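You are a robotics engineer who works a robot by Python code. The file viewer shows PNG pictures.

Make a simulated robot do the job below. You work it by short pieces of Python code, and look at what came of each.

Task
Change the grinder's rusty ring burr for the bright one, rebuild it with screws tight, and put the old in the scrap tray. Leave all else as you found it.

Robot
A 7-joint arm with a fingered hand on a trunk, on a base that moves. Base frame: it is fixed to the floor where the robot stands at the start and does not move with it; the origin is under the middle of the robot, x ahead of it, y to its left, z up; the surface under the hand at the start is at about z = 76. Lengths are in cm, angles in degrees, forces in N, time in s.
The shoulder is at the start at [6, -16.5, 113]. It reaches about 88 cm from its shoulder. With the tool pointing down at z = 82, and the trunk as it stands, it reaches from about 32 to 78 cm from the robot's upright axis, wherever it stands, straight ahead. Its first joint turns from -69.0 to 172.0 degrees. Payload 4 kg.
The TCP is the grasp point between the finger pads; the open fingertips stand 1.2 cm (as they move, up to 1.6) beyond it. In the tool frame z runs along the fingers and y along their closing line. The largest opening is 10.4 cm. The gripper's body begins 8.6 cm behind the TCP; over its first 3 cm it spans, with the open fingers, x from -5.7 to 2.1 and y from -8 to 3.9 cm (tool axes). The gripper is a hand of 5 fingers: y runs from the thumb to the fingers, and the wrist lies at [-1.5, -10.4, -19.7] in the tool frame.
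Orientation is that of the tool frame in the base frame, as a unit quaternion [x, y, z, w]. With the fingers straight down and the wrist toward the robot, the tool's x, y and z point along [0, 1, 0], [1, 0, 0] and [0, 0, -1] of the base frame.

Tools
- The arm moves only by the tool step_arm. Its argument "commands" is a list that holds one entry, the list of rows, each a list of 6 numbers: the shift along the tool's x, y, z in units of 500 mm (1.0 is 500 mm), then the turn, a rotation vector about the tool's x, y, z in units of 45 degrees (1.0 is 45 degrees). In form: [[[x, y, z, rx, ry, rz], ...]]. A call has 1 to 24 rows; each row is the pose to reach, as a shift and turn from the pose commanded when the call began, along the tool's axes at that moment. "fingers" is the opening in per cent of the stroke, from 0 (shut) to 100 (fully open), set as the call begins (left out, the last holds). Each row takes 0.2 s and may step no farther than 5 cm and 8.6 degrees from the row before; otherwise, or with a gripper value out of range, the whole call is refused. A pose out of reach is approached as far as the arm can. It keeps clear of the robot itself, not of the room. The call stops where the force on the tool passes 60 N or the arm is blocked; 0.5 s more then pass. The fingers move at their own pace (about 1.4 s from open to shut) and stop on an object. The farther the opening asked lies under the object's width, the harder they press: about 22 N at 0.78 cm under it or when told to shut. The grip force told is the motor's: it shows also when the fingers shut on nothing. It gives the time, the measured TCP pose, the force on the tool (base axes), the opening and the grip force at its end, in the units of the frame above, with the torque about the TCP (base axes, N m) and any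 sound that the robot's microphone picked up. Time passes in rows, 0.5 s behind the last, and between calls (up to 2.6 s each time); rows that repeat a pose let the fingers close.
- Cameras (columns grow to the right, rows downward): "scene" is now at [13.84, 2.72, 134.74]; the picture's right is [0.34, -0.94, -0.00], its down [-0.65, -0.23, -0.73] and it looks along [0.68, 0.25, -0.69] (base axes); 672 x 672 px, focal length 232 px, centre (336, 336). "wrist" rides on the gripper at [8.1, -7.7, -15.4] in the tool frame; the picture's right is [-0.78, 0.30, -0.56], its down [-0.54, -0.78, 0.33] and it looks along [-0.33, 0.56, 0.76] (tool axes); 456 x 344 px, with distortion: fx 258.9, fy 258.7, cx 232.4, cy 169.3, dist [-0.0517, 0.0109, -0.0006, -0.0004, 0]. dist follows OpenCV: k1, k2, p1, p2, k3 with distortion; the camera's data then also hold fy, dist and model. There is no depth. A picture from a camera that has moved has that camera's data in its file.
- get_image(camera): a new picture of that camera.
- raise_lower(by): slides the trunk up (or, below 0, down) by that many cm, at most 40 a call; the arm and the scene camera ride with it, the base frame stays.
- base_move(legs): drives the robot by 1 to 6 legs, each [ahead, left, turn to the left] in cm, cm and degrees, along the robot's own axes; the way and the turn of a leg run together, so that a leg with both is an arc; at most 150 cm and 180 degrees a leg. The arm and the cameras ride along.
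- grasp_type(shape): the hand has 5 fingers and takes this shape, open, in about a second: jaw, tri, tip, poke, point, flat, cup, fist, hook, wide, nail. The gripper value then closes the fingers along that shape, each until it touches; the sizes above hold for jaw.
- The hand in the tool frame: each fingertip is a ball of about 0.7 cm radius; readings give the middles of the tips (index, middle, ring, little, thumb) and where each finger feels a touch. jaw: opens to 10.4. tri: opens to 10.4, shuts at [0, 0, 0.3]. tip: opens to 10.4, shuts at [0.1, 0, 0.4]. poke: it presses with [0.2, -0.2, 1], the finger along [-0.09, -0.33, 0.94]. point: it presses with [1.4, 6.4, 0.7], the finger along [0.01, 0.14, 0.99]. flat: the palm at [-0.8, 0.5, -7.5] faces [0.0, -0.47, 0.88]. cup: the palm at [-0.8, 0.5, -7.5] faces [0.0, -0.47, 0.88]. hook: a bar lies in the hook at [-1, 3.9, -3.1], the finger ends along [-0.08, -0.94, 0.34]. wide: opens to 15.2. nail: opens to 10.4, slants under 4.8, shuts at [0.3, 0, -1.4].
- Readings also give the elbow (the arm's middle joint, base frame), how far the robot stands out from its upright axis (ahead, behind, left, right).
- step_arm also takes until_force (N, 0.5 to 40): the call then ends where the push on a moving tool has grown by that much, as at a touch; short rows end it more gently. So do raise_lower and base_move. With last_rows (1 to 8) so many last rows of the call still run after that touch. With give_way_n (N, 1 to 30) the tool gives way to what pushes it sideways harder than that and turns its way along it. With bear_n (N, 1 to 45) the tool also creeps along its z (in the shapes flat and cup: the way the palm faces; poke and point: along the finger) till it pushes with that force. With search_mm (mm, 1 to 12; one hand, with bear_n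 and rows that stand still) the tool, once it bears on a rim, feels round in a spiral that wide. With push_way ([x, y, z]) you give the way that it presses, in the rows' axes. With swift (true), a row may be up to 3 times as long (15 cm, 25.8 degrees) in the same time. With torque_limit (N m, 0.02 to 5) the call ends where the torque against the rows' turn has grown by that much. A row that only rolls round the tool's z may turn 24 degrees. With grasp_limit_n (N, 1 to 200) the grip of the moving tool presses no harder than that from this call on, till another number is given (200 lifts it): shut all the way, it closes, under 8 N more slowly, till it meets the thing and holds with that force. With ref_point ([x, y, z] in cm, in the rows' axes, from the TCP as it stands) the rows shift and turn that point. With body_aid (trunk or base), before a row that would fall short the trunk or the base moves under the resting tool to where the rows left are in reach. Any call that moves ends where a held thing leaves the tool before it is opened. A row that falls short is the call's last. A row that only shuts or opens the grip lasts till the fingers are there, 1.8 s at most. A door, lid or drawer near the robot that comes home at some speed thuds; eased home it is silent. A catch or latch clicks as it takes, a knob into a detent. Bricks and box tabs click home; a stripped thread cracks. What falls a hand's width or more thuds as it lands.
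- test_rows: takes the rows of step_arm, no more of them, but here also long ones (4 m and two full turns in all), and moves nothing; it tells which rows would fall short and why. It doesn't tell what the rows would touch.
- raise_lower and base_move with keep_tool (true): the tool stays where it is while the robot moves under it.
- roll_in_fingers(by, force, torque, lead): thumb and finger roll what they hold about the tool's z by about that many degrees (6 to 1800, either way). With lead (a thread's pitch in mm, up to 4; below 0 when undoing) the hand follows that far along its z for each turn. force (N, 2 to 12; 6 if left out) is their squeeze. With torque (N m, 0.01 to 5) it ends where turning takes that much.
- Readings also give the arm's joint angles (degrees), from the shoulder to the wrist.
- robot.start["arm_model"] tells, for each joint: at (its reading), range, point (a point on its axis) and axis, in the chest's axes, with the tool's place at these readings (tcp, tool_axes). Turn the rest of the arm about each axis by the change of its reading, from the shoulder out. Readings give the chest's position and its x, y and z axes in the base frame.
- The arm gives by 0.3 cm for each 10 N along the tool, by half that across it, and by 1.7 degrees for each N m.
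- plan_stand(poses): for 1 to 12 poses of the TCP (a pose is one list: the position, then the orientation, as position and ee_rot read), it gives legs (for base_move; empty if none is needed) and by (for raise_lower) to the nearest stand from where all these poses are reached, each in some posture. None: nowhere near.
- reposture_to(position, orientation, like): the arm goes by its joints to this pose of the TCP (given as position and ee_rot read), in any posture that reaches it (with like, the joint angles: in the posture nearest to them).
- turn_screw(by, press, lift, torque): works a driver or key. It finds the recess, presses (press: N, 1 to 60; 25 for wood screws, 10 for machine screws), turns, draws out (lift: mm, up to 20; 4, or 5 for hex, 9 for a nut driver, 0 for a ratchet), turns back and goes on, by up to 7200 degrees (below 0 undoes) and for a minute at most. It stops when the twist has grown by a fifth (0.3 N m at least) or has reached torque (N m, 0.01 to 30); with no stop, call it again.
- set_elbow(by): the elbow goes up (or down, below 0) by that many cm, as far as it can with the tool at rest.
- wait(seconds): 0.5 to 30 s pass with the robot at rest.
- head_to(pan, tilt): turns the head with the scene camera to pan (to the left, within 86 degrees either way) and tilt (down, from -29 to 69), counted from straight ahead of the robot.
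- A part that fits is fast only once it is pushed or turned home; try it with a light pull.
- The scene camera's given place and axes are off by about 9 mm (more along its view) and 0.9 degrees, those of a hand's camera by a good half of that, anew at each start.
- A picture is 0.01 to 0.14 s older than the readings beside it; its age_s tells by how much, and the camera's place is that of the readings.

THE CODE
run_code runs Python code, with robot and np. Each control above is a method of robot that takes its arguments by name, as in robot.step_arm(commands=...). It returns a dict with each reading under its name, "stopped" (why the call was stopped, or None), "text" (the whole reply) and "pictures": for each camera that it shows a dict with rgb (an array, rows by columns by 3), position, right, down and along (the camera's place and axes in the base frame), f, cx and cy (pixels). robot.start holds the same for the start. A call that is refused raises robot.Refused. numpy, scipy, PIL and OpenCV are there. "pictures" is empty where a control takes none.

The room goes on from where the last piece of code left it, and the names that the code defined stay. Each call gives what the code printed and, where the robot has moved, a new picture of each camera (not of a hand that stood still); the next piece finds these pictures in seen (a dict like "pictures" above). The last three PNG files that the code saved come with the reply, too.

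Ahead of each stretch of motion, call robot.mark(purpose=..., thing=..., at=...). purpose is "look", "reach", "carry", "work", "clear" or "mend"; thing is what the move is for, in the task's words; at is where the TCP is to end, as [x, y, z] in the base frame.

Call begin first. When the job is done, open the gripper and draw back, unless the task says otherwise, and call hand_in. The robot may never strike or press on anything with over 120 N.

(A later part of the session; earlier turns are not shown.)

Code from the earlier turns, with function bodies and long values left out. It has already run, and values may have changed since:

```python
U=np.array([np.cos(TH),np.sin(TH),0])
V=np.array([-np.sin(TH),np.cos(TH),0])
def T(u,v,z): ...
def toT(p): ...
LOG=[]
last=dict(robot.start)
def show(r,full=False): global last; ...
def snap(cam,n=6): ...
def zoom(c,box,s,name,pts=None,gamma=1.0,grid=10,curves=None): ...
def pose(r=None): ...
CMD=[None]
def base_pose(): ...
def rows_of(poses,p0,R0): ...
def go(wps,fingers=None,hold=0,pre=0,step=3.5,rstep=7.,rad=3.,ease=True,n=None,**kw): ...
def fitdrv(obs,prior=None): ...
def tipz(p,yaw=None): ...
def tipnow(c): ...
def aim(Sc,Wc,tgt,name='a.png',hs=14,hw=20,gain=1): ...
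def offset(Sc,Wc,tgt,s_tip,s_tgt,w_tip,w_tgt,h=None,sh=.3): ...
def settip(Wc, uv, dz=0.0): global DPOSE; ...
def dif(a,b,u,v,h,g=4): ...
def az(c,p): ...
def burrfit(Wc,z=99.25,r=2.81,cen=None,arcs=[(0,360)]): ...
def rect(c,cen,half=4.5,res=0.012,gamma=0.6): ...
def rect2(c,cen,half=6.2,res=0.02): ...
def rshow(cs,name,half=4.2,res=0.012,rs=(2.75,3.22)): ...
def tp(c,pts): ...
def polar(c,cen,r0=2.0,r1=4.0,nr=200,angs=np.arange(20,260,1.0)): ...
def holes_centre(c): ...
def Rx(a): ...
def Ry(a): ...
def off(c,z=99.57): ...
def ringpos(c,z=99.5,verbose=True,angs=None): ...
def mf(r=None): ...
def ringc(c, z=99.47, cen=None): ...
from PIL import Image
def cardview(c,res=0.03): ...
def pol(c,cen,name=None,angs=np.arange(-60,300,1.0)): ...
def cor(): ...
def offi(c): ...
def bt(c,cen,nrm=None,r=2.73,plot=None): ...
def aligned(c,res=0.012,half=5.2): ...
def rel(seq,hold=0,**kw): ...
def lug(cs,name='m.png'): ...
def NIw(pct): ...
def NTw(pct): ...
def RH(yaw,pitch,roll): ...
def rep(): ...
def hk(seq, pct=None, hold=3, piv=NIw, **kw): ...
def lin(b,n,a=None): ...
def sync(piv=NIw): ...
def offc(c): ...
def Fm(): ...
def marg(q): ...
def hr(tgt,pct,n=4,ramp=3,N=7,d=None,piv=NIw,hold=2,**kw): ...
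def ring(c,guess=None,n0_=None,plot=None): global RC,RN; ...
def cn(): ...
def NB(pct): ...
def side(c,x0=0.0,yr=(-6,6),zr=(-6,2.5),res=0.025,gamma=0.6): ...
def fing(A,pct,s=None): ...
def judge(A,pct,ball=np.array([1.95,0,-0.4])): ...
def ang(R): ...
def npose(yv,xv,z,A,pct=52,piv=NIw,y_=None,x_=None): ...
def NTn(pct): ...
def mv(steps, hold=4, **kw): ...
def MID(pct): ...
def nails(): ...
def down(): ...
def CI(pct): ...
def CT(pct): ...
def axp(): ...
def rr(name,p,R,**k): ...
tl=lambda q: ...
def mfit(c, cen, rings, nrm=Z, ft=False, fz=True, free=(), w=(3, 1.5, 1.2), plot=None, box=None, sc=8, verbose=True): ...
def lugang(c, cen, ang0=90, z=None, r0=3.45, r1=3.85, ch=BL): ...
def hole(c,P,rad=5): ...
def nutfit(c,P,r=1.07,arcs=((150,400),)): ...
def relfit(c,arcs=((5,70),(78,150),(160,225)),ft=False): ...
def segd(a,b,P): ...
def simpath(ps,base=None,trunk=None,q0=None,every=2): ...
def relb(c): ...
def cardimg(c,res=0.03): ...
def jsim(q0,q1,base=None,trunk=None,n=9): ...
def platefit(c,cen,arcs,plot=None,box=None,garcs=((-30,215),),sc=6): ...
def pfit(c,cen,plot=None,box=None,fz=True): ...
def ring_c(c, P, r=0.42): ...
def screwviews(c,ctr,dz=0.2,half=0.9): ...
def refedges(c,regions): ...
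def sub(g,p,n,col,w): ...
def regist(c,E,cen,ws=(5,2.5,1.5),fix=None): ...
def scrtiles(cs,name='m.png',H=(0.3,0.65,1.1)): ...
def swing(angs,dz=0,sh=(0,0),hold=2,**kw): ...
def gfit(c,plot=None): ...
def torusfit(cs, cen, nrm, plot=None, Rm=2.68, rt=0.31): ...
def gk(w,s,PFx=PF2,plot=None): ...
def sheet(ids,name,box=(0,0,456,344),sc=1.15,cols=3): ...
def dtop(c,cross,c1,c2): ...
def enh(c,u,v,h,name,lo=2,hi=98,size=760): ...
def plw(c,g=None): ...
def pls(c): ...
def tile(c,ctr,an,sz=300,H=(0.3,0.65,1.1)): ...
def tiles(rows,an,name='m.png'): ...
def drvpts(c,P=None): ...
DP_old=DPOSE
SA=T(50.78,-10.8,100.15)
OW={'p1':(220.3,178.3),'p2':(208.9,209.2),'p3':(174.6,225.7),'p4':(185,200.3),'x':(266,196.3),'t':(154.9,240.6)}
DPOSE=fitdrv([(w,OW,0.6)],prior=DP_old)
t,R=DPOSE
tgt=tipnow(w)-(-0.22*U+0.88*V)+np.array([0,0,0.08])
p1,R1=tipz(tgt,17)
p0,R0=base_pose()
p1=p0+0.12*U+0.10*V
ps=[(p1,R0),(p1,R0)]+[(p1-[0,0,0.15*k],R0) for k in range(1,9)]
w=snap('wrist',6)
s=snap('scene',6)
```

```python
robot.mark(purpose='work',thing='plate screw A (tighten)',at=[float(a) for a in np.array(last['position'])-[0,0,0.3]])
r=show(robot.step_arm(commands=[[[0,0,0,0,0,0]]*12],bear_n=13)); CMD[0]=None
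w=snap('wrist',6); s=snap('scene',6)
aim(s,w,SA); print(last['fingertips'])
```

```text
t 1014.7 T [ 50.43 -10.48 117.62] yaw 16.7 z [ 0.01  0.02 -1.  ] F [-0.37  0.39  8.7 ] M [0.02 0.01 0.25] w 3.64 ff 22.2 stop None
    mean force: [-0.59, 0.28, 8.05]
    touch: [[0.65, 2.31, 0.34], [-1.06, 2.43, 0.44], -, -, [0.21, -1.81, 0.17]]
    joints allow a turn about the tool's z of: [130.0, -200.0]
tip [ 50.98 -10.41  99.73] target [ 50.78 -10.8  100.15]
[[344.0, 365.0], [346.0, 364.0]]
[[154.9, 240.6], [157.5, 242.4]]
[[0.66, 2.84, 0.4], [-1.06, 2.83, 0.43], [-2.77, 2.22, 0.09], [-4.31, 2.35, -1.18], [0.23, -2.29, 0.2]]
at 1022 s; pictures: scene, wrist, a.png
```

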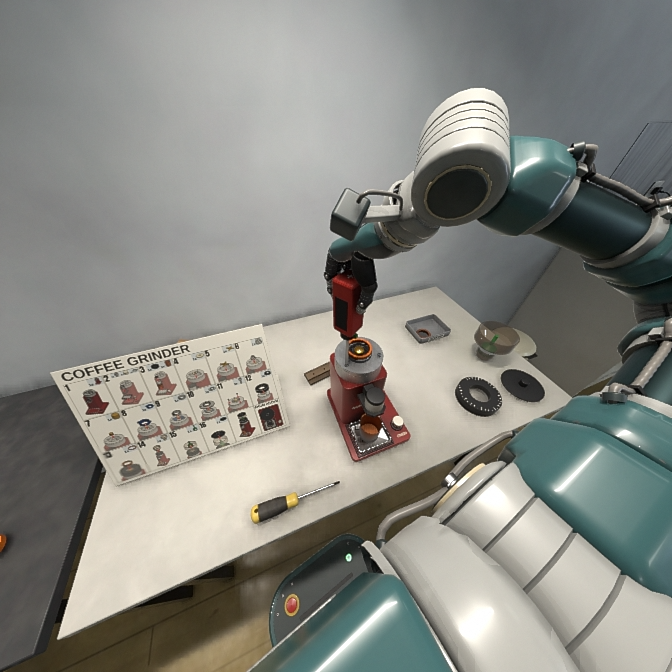

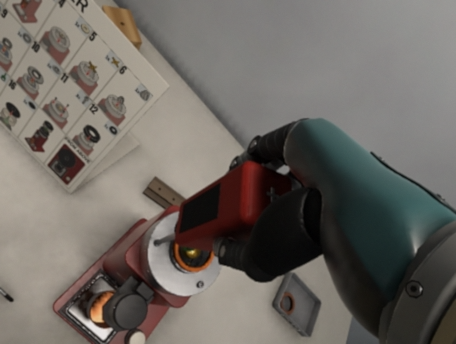

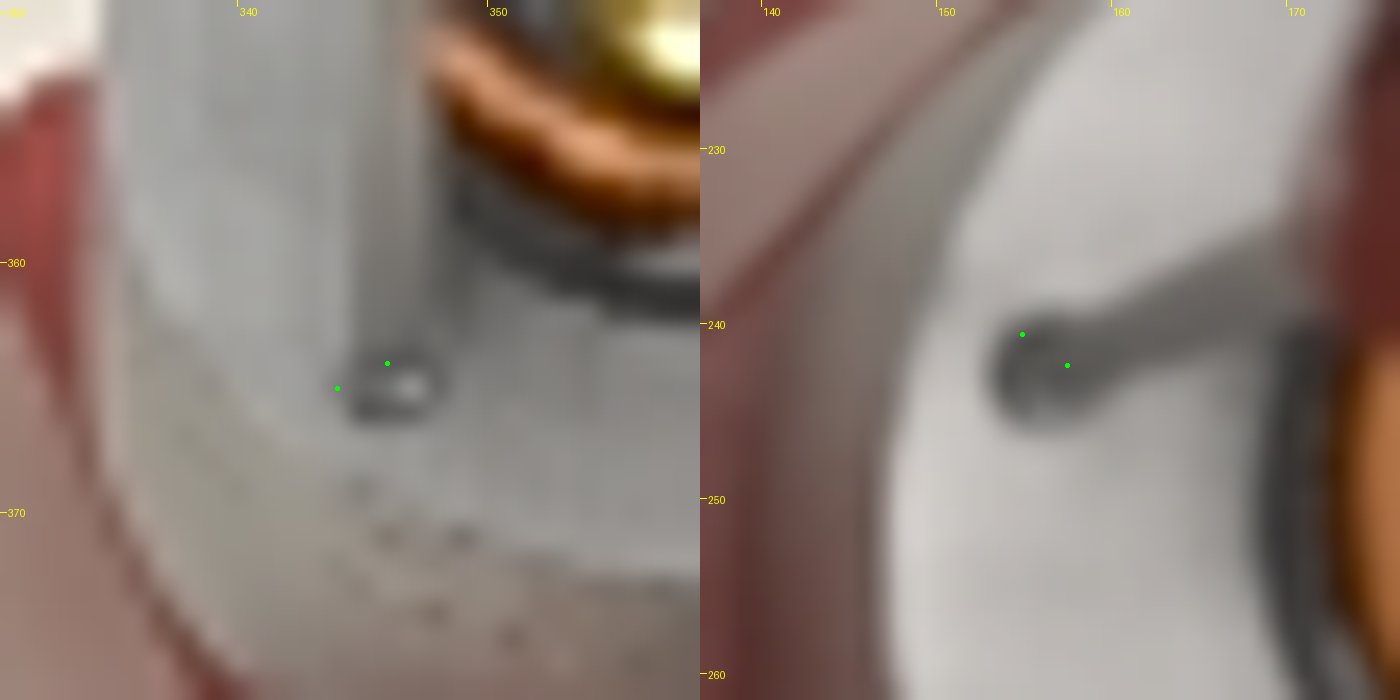

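```python
r=show(robot.wait(seconds=0.5)); print(r['fingertips'])
p0,R0=pose()
robot.mark(purpose='clear',thing='plate screw A',at=[float(a) for a in p0+[0,0,0.4]])
r=show(robot.step_arm(commands=[[[0,0,-0.4/50,0,0,0]]*1])); CMD[0]=None; print(r['fingertips'])
w=snap('wrist',3); s=snap('scene',3)
sheet([LOG[-6],LOG[-4],w],'m.png',(135,160,295,290),4,3)
sheet([LOG[-5],LOG[-3],s],'n.png',(320,255,400,390),6,3)
```

```text
t 1022.3 T [ 50.38 -10.6  117.5 ] yaw 16.6 z [ 0.01  0.02 -1.  ] F [-0.46  0.66  7.9 ] M [0.01 0.06 0.06] w 3.53 ff 21.7 stop None
    mean force: [-0.48, -0.31, 7.56]
    touch: [[0.64, 2.27, 0.37], [-1.13, 2.31, 0.37], -, -, [0.59, -1.91, 0.27]]
[[0.6, 2.72, 0.38], [-1.18, 2.68, 0.43], [-2.77, 2.22, 0.09], [-4.31, 2.35, -1.18], [0.56, -2.42, 0.36]]
t 1023.4 T [ 50.29 -10.7  117.64] yaw 16.5 z [ 0.    0.02 -1.  ] F [-0.22 -0.   -0.2 ] M [-0.01  0.02  0.22] w 3.47 ff 22.2 stop None
    touch: [[0.59, 2.34, 0.43], [-1.17, 2.57, 0.41], -, -, [-0.06, -1.96, 0.32]]
    joints allow a turn about the tool's z of: [130.0, -200.0]
[[0.67, 2.75, 0.37], [-1.14, 3.01, 0.37], [-2.77, 2.22, 0.09], [-4.31, 2.35, -1.18], [-0.06, -2.42, 0.26]]
at 1023 s; pictures: scene, wrist, m.png, n.png
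```

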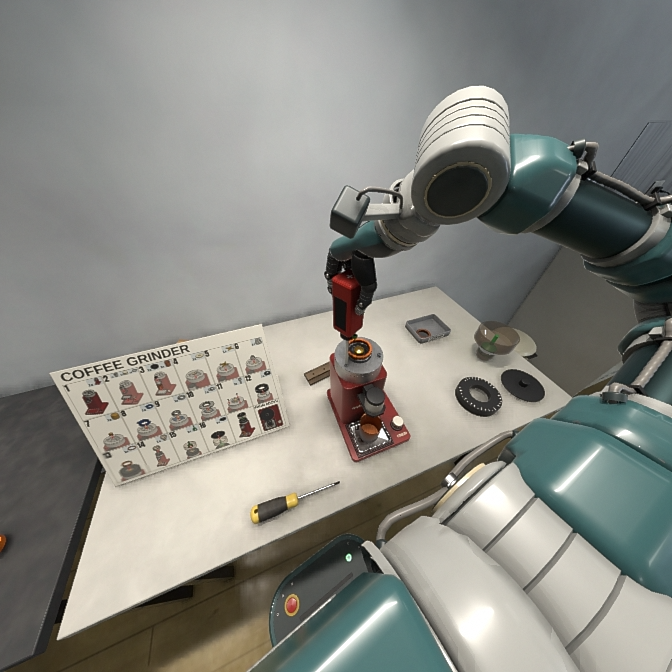

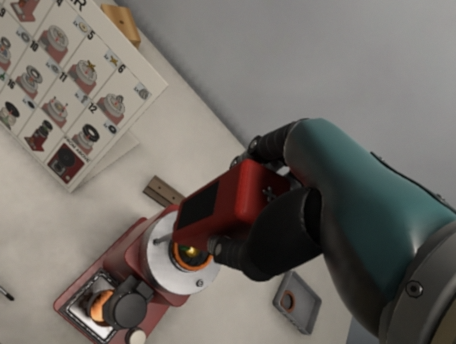

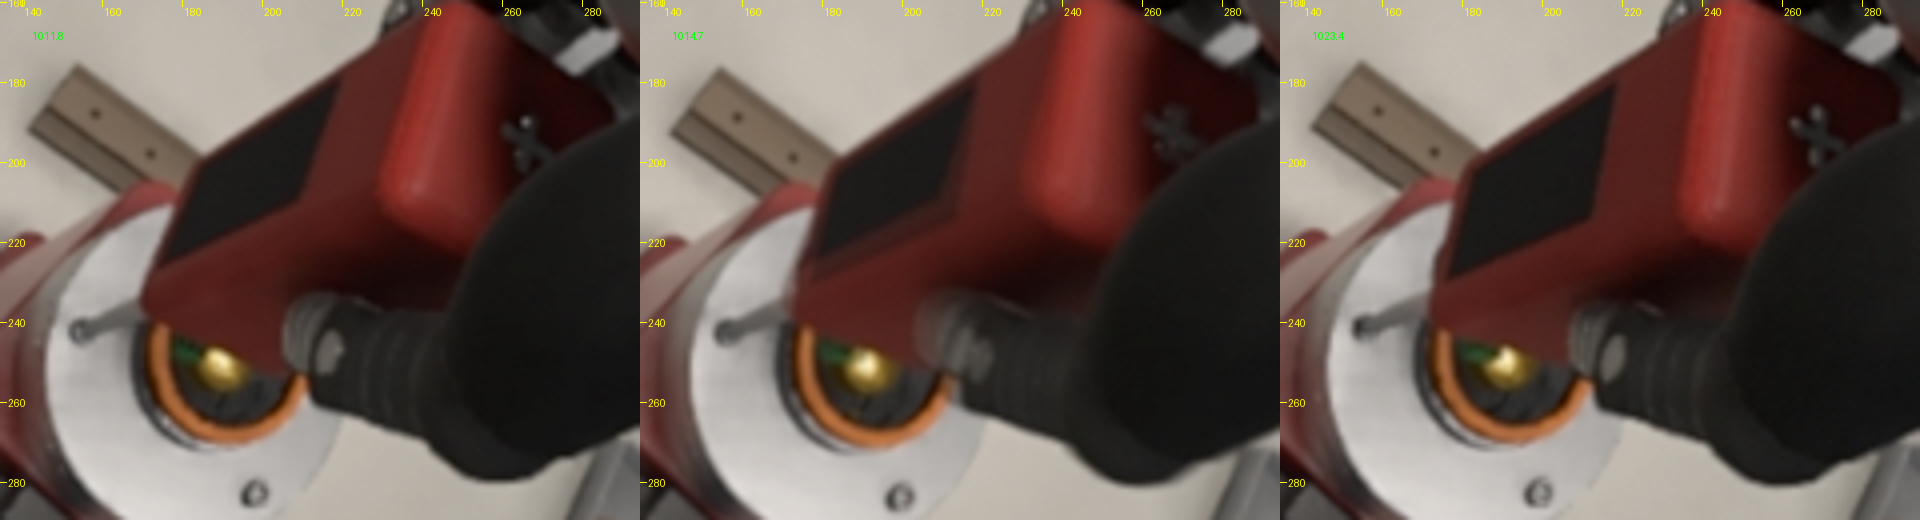

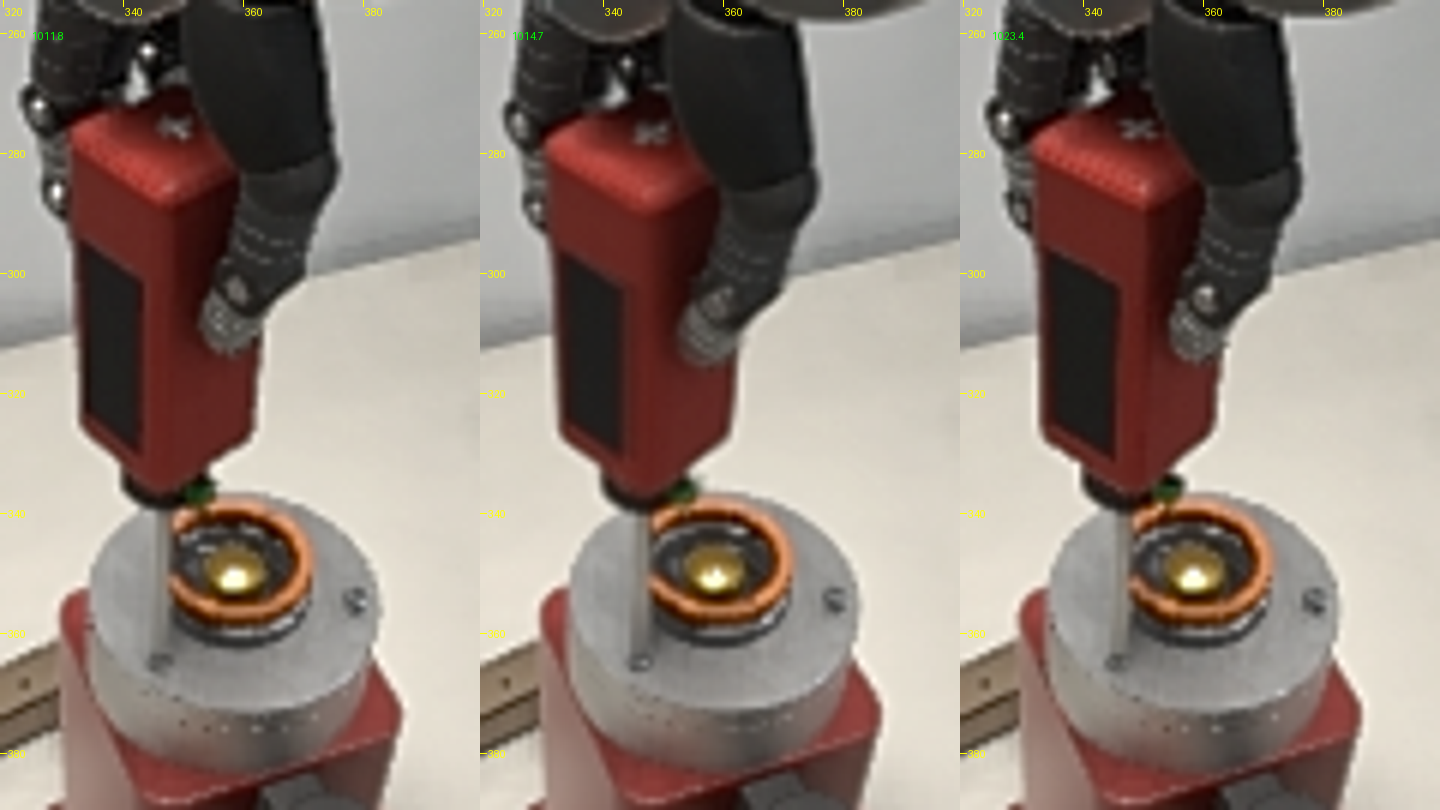

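```python
SB=T(57.72,-14.87,100.45); SC=T(50.72,-18.82,100.45)
p0,R0=base_pose()
pa,Ra=tipz(T(51.0,-10.9,103.0),17)
pb,Rb=tipz(T(57.7,-14.85,103.0),22)
pc,Rc=tipz(SB+[0,0,0.7],22)
robot.mark(purpose='reach',thing='plate screw B',at=[float(a) for a in pc])
go([(p0+[0,0,1.5],R0),(pa,Ra),(pb,Rb),(pc,Rc)],step=1.5,rad=0.8,hold=1)
w=snap('wrist',6); s=snap('scene',6)
aim(s,w,SB); print(last['fingertips'])
zoom(w,(145,170,280,260),10,'m.png',pts=list(drvpts(w).values()),gamma=0.5)
```

```text
t 1026.0 T [ 57.52 -15.   119.05] yaw 20.6 z [ 0.    0.02 -1.  ] F [-0.15  0.85 -2.9 ] M [ 0.03 -0.01  0.03] w 3.37 ff 22.0 stop None
    touch: [[0.59, 2.32, 0.39], [-1.1, 2.57, 0.45], -, -, [0.13, -1.86, 0.35]]
    joints allow a turn about the tool's z of: [150.0, -160.0]
tip [ 57.89 -14.97 101.16] target [ 57.72 -14.87 100.45]
[[350.7, 334.9], [350.5, 337.6]]
[[154.9, 240.6], [152.0, 242.4]]
[[0.56, 2.75, 0.36], [-1.12, 3.0, 0.48], [-2.77, 2.22, 0.09], [-4.31, 2.35, -1.18], [-0.04, -2.32, 0.27]]
at 1026 s; pictures: scene, wrist, a.png, m.png
```

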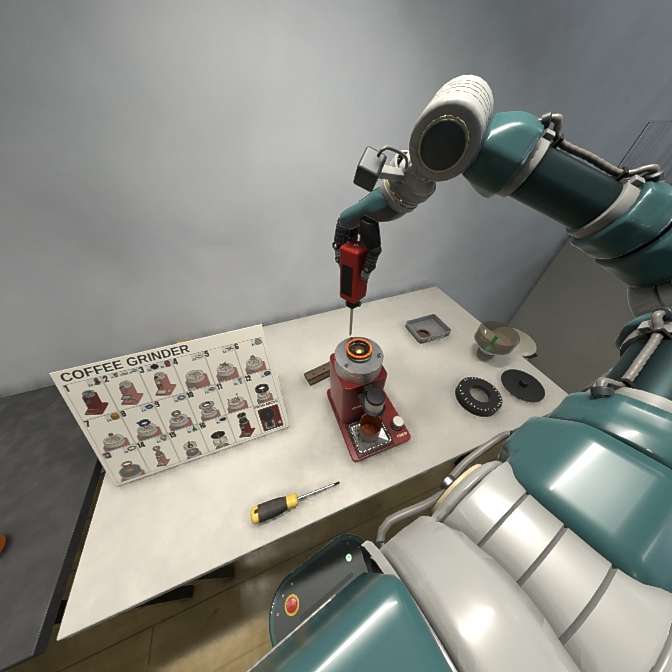

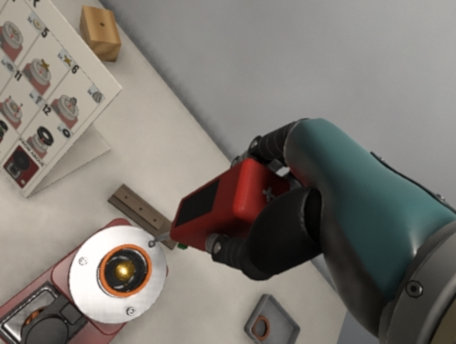

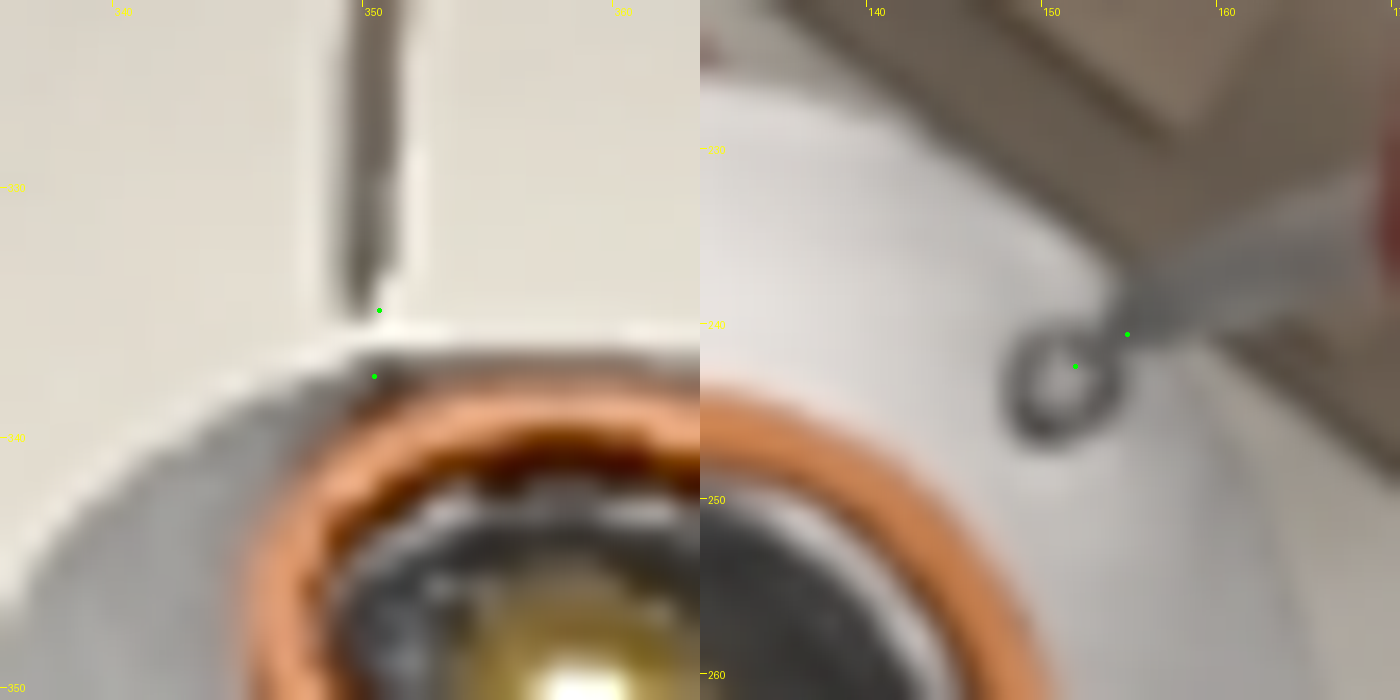

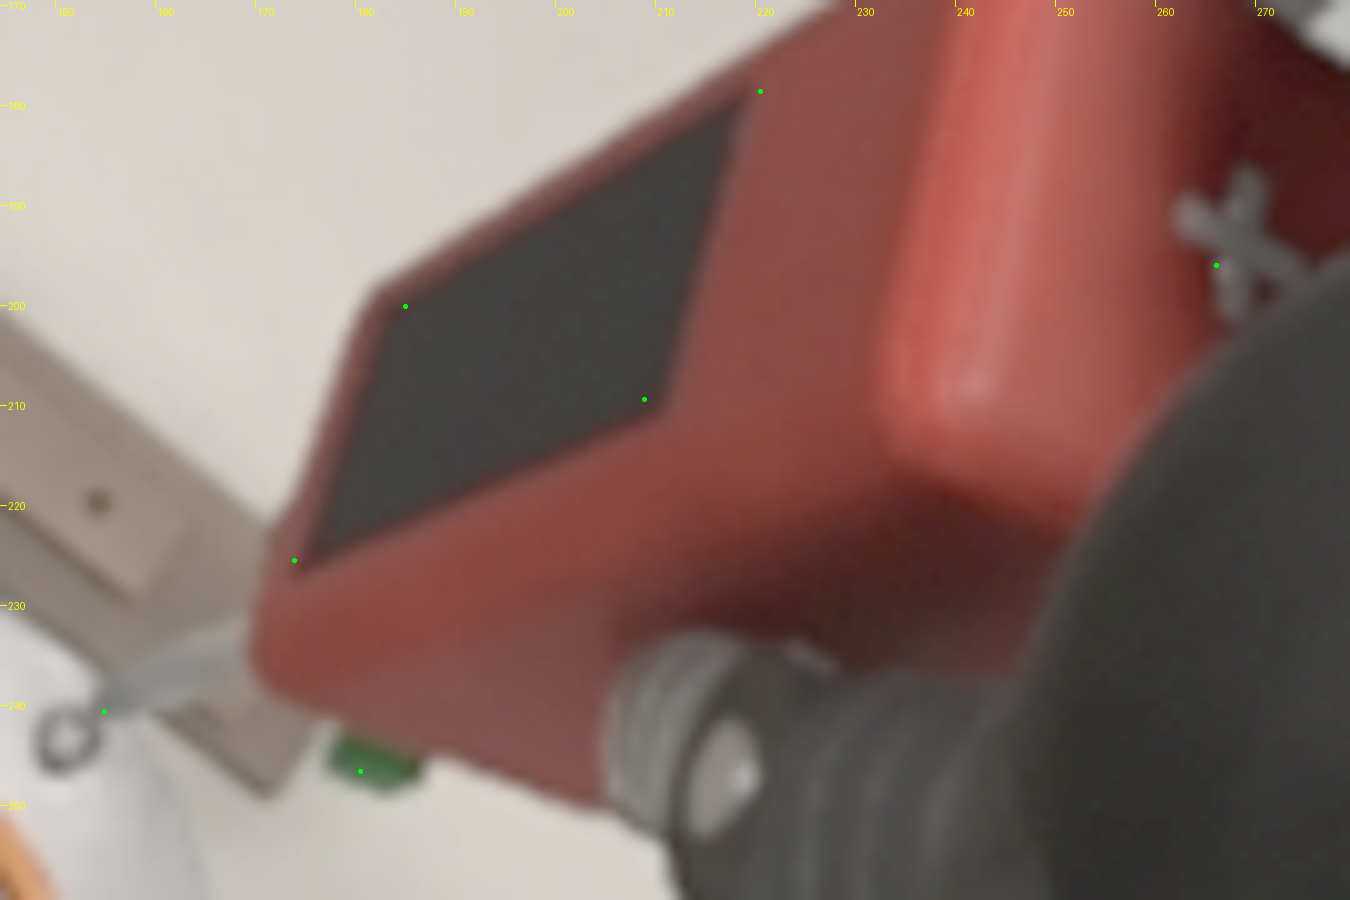

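```python
OW={'p1':(219.5,178.3),'p2':(210.6,210.3),'p3':(174.9,227.2),'p4':(183.2,200.8),'x':(268.5,193.7),'t':(153.3,240.0)}
DPOSE=fitdrv([(w,OW,0.6)],prior=DPOSE)
settip(w,(153.3,240.0))
t,R=DPOSE; print('driver axis in table',toT(w['R']@R[:,2]))
print('tip',toT(tipnow(w)))
x=offset(s,w,SB,(349.8,335.3),(350.4,337.8),(153.3,240.0),(151.4,243.0),h=0.65,sh=.15)
x=offset(s,w,SB,None,None,(153.3,240.0),(151.4,243.0),h=0.65,sh=.1)
zoom(w,(140,230,170,255),36,'m.png',gamma=1.3,grid=5)
pl=plw(w); print(toT(pl))
Image.fromarray(np.hstack([tile(w,pl,a,400) for a in (119.6,-0.4,-120.4)])).save('n.png')
```

```text
driver top [-0.02  0.5  -4.35] rot [ 0.93 -0.32 -6.22] tip [-0.16  0.15 17.72] rms 0.58
tip in hand [-0.12  0.18 17.72]
driver axis in table [-0.01  0.01 -1.  ]
tip [ 57.74 -14.75 101.33]
tip - target [0.22 0.18 0.68] res [-0.8  0.2  0.2  0.4  0.2]
tip - target [0.24 0.19 0.65] res [ 0. -0. -0.]
[ 52.97 -14.95  99.35]
at 1026 s; pictures: m.png, n.png
```

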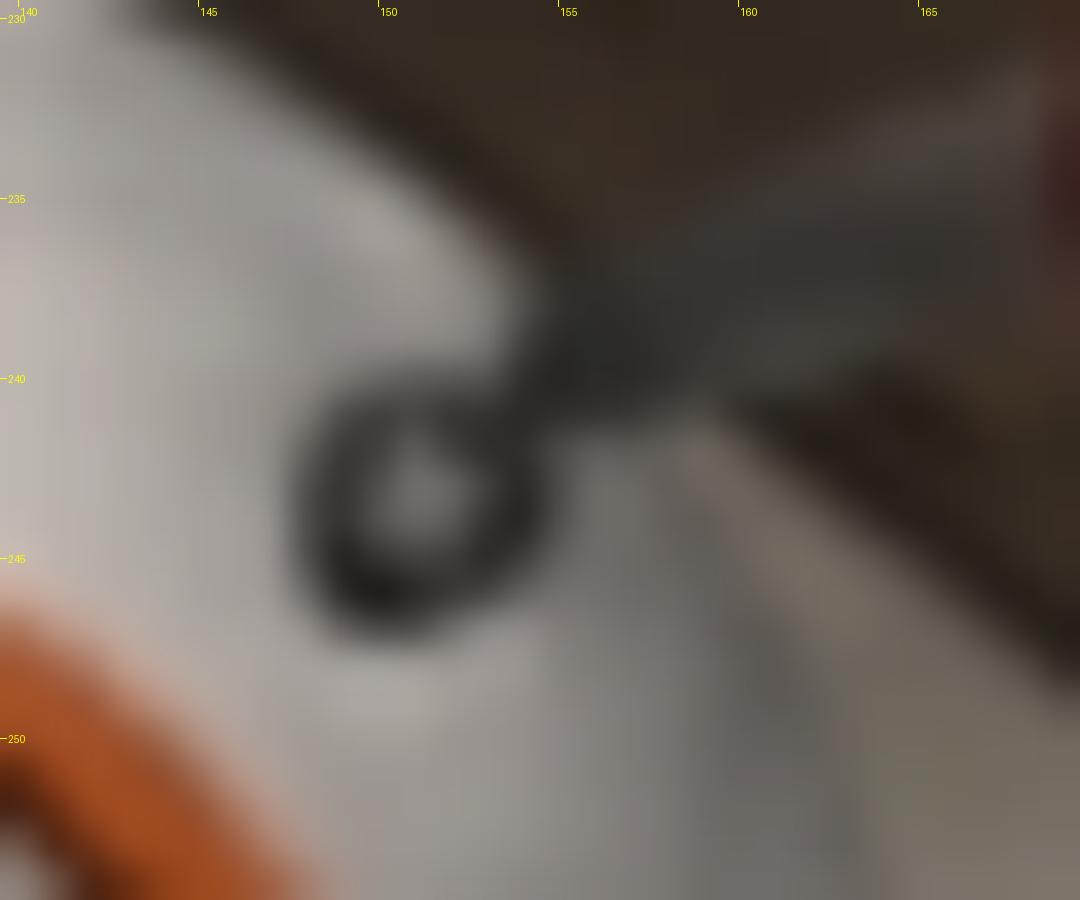

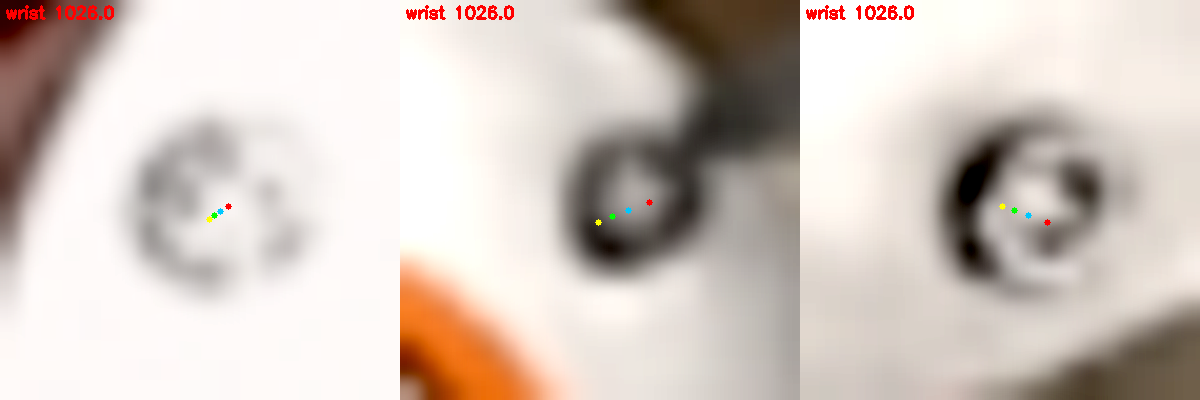

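```python
def touchdown(du,dv,h,thing):
    global w,s
    p0,R0=base_pose()
    p1=p0+du*U+dv*V
    robot.mark(purpose='reach',thing=thing,at=[float(a) for a in p1-[0,0,h]])
    ps=[(p1-[0,0,0.1],R0),(p1-[0,0,min(0.25,h-0.3)],R0)]+[(p1-[0,0,min(0.25,h-0.3)+0.15*k],R0) for k in range(1,int((h+0.6)/0.15))]
    r=show(robot.step_arm(commands=[rows_of(ps,p0,R0)],until_force=3)); CMD[0]=None
    w=snap('wrist',6); s=snap('scene',6)
touchdown(-0.21,-0.17,0.7,'plate screw B')
aim(s,w,SB); print(last['fingertips'])
```

```text
t 1028.3 T [ 57.33 -15.04 118.1 ] yaw 20.6 z [-0.    0.02 -1.  ] F [ 0.66  0.46 -2.2 ] M [0.01 0.02 0.  ] w 3.38 ff 21.6 stop stopped in row 9: the force on the tool changed by as much as was asked; the commanded pose now lies on the row's line, as far along as the tool got
    touch: [[0.59, 2.36, 0.4], [-1.13, 2.47, 0.51], -, -, [0.07, -1.92, 0.23]]
    joints allow a turn about the tool's z of: [160.0, -170.0]
    stopped in row 9: the force on the tool changed by as much as was asked; the commanded pose now lies on the row's line, as far along as the tool got
tip [ 57.53 -14.77 100.38] target [ 57.72 -14.87 100.45]
[[350.4, 338.4], [350.5, 337.5]]
[[153.3, 240.0], [154.8, 240.1]]
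[[0.56, 2.75, 0.36], [-1.12, 3.0, 0.48], [-2.77, 2.22, 0.09], [-4.31, 2.35, -1.18], [-0.04, -2.32, 0.27]]
at 1028 s; pictures: scene, wrist, a.png
```

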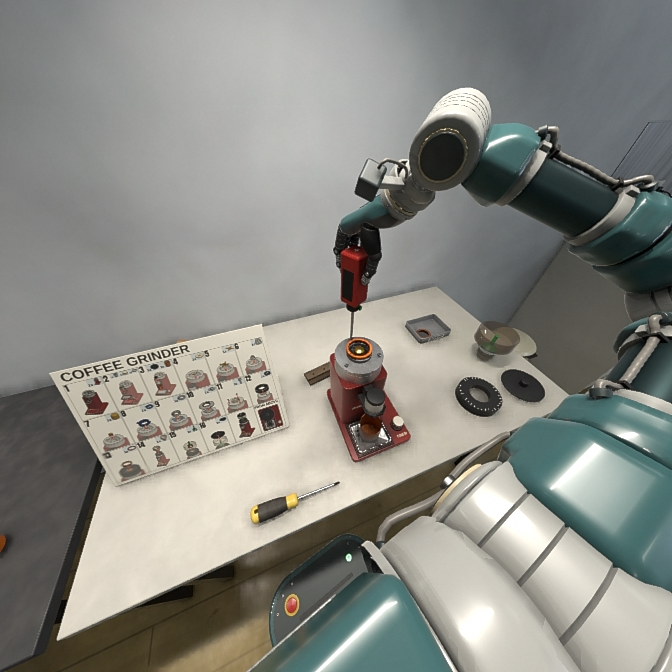

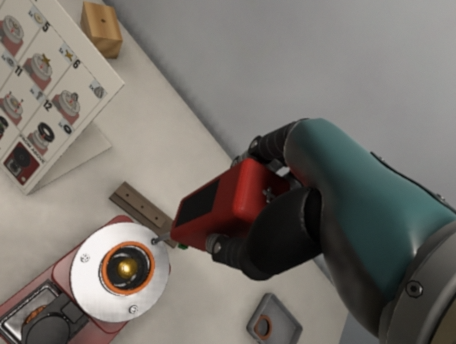

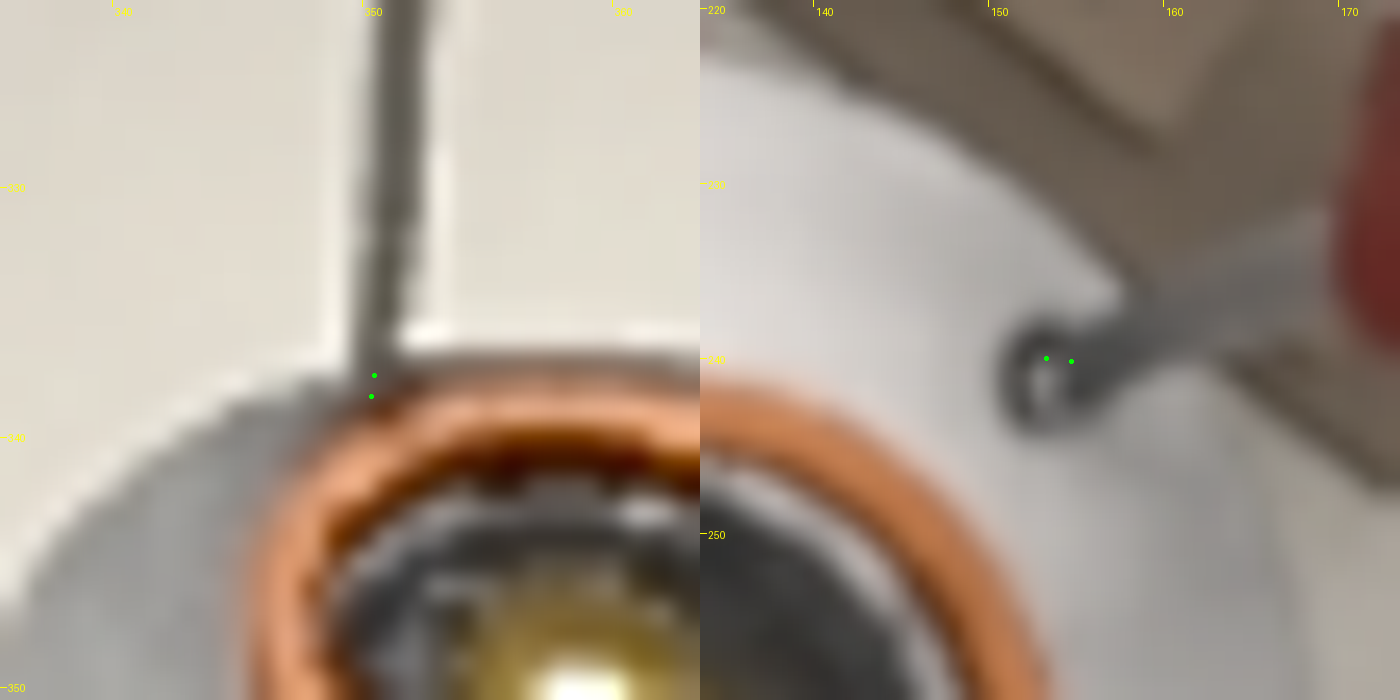

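```python
def runin(thing,N=14,nmax=8):
    robot.mark(purpose='work',thing=thing,at=[float(a) for a in np.array(last['position'])-[0,0,0.8]])
    r=show(robot.step_arm(commands=[[[0,0,0,0,0,0]]*15],bear_n=N)); CMD[0]=None
    Ms=[r['ft_torque'][2]]
    for k in range(nmax):
        if sum(m>0.15 for m in Ms)>=2 and k>=3: break
        r=robot.wait(seconds=0.5); Ms.append(r['ft_torque'][2])
        print(r['clock'],r['position'][2],r['contact_force'],r['ft_torque'],r['gripper_width'],r['fingertips'][4],[l for l in r['text'].split('\n') if 'sound' in l or 'hear' in l])
    r=show(robot.step_arm(commands=[[[0,0,-0.35/50,0,0,0]]])); CMD[0]=None
    return Ms
print(runin('plate screw B (tighten)'))
w=snap('wrist',4); s=snap('scene',4)
aim(s,w,SB-[0,0,.35])
```

```text
t 1031.5 T [ 57.31 -14.97 117.62] yaw 20.6 z [ 0.01  0.02 -1.  ] F [-0.81  0.38 10.1 ] M [ 0.    0.01 -0.02] w 3.56 ff 21.6 stop None
    mean force: [-0.28, -0.19, 8.95]
    touch: [[0.59, 2.28, 0.48], [-1.22, 2.47, 0.37], -, -, [-0.01, -1.83, 0.28]]
    joints allow a turn about the tool's z of: [160.0, -180.0]
1032.4 117.49 [-0.5, -0.2, 7.9] [0.0, 0.0, 0.22] 3.56 [-0.08, -2.5, 0.29] []
1033.3 117.36 [-0.5, 0.1, 7.7] [0.01, 0.02, 0.29] 3.66 [0.09, -2.28, 0.22] []
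1034.2 117.35 [0.5, 0.6, 7.6] [-0.03, 0.03, 0.14] 3.59 [0.16, -2.37, 0.29] []
t 1035.3 T [ 57.32 -14.96 117.52] yaw 21.0 z [ 0.    0.02 -1.  ] F [ 0.16 -1.07 -0.6 ] M [ 0.02  0.01 -0.01] w 3.59 ff 22.3 stop None
    touch: [[0.62, 2.43, 0.36], [-1.21, 2.29, 0.4], -, -, [0.42, -1.81, 0.31]]
    joints allow a turn about the tool's z of: [160.0, -180.0]
[-0.02, 0.22, 0.29, 0.14]
tip [ 57.55 -14.66  99.8 ] target [ 57.72 -14.87 100.1 ]
[[349.8, 340.0], [350.4, 338.5]]
[[153.3, 240.0], [156.7, 239.6]]
at 1035 s; pictures: scene, wrist, a.png
```

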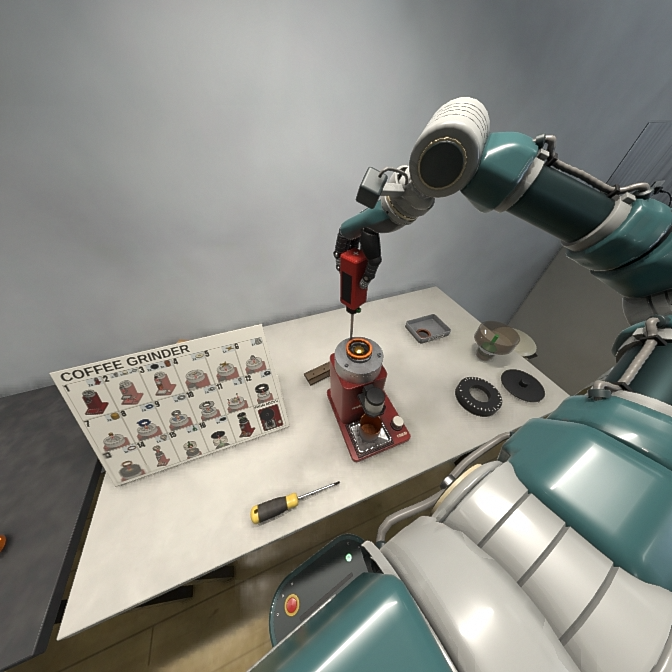

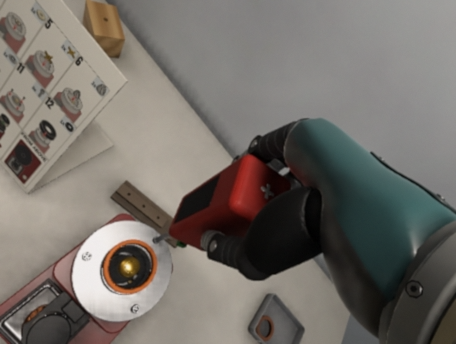

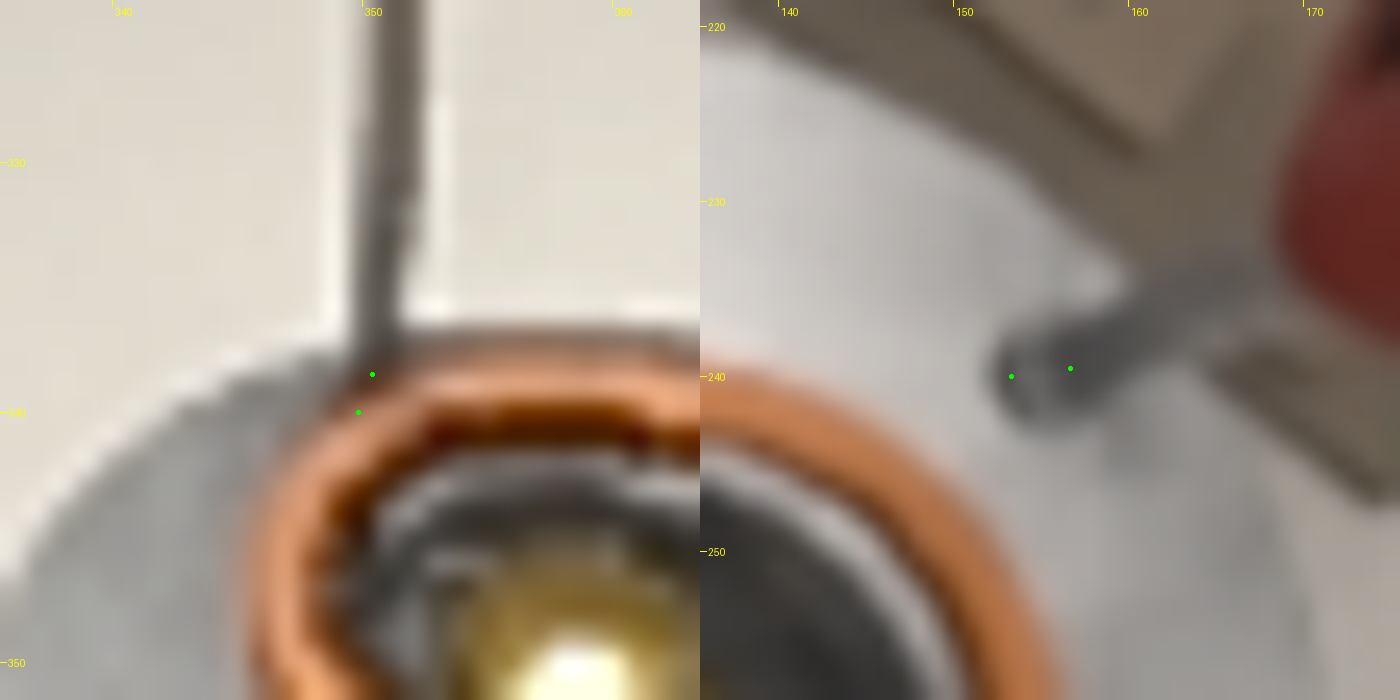

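```python
robot.mark(purpose='work',thing='plate screw B (tighten)',at=[float(a) for a in np.array(last['position'])-[0,0,0.3]])
r=show(robot.step_arm(commands=[[[0,0,0,0,0,0]]*6],bear_n=17)); CMD[0]=None
Ms=[r['ft_torque'][2]]
for k in range(5):
    if abs(Ms[-1])>0.5 or r['gripper_width']>4.1: break
    r=robot.wait(seconds=0.5); Ms.append(r['ft_torque'][2])
    print(r['clock'],r['position'][2],r['contact_force'],r['ft_torque'],r['gripper_width'],r['fingertips'][4],[l for l in r['text'].split('\n') if 'sound' in l or 'hear' in l])
r=show(robot.step_arm(commands=[[[0,0,-0.55/50,0,0,0]]])); CMD[0]=None
print(Ms)
w=snap('wrist',4); s=snap('scene',4)
aim(s,w,SB-[0,0,.35])
```

```text
t 1037.0 T [ 57.19 -14.97 117.21] yaw 21.3 z [ 0.01  0.02 -1.  ] F [-0.39  1.51 13.6 ] M [-0.   -0.01  0.43] w 3.64 ff 21.8 stop None
    mean force: [-0.52, 0.11, 10.87]
    touch: [[0.63, 2.3, 0.38], [-1.09, 2.69, 0.37], -, -, [-0.13, -1.91, 0.17]]
    joints allow a turn about the tool's z of: [160.0, -180.0]
1038.0 117.25 [-1.0, 0.2, 11.3] [-0.07, 0.01, 0.2] 3.66 [-0.21, -2.45, 0.2] []
1038.8 117.23 [0.1, -0.9, 12.1] [-0.08, 0.03, -0.01] 3.62 [-0.78, -2.23, 0.21] []
1039.7 117.08 [-1.7, -2.0, 9.1] [0.11, -0.01, 0.0] 3.63 [-0.33, -2.46, 0.2] []
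1040.6 117.05 [0.1, -0.1, 3.0] [-0.03, 0.01, 0.01] 3.56 [-0.4, -2.42, 0.22] []
1041.5 116.86 [-0.1, 0.2, 7.2] [-0.04, 0.03, 0.06] 3.55 [-0.84, -2.31, 0.16] []
t 1042.5 T [ 57.27 -15.04 117.07] yaw 21.1 z [ 0.    0.02 -1.  ] F [-0.09  0.04  0.9 ] M [0.01 0.02 0.07] w 3.49 ff 21.9 stop None
    touch: [[0.56, 2.25, 0.46], [-1.23, 2.66, 0.61], -, -, [-0.52, -1.85, 0.19]]
    joints allow a turn about the tool's z of: [160.0, -180.0]
[0.43, 0.2, -0.01, 0.0, 0.01, 0.06]
tip [ 57.49 -14.73  99.35] target [ 57.72 -14.87 100.1 ]
[[350.1, 341.4], [350.3, 338.5]]
[[153.3, 240.0], [157.1, 238.9]]
at 1043 s; pictures: scene, wrist, a.png
```

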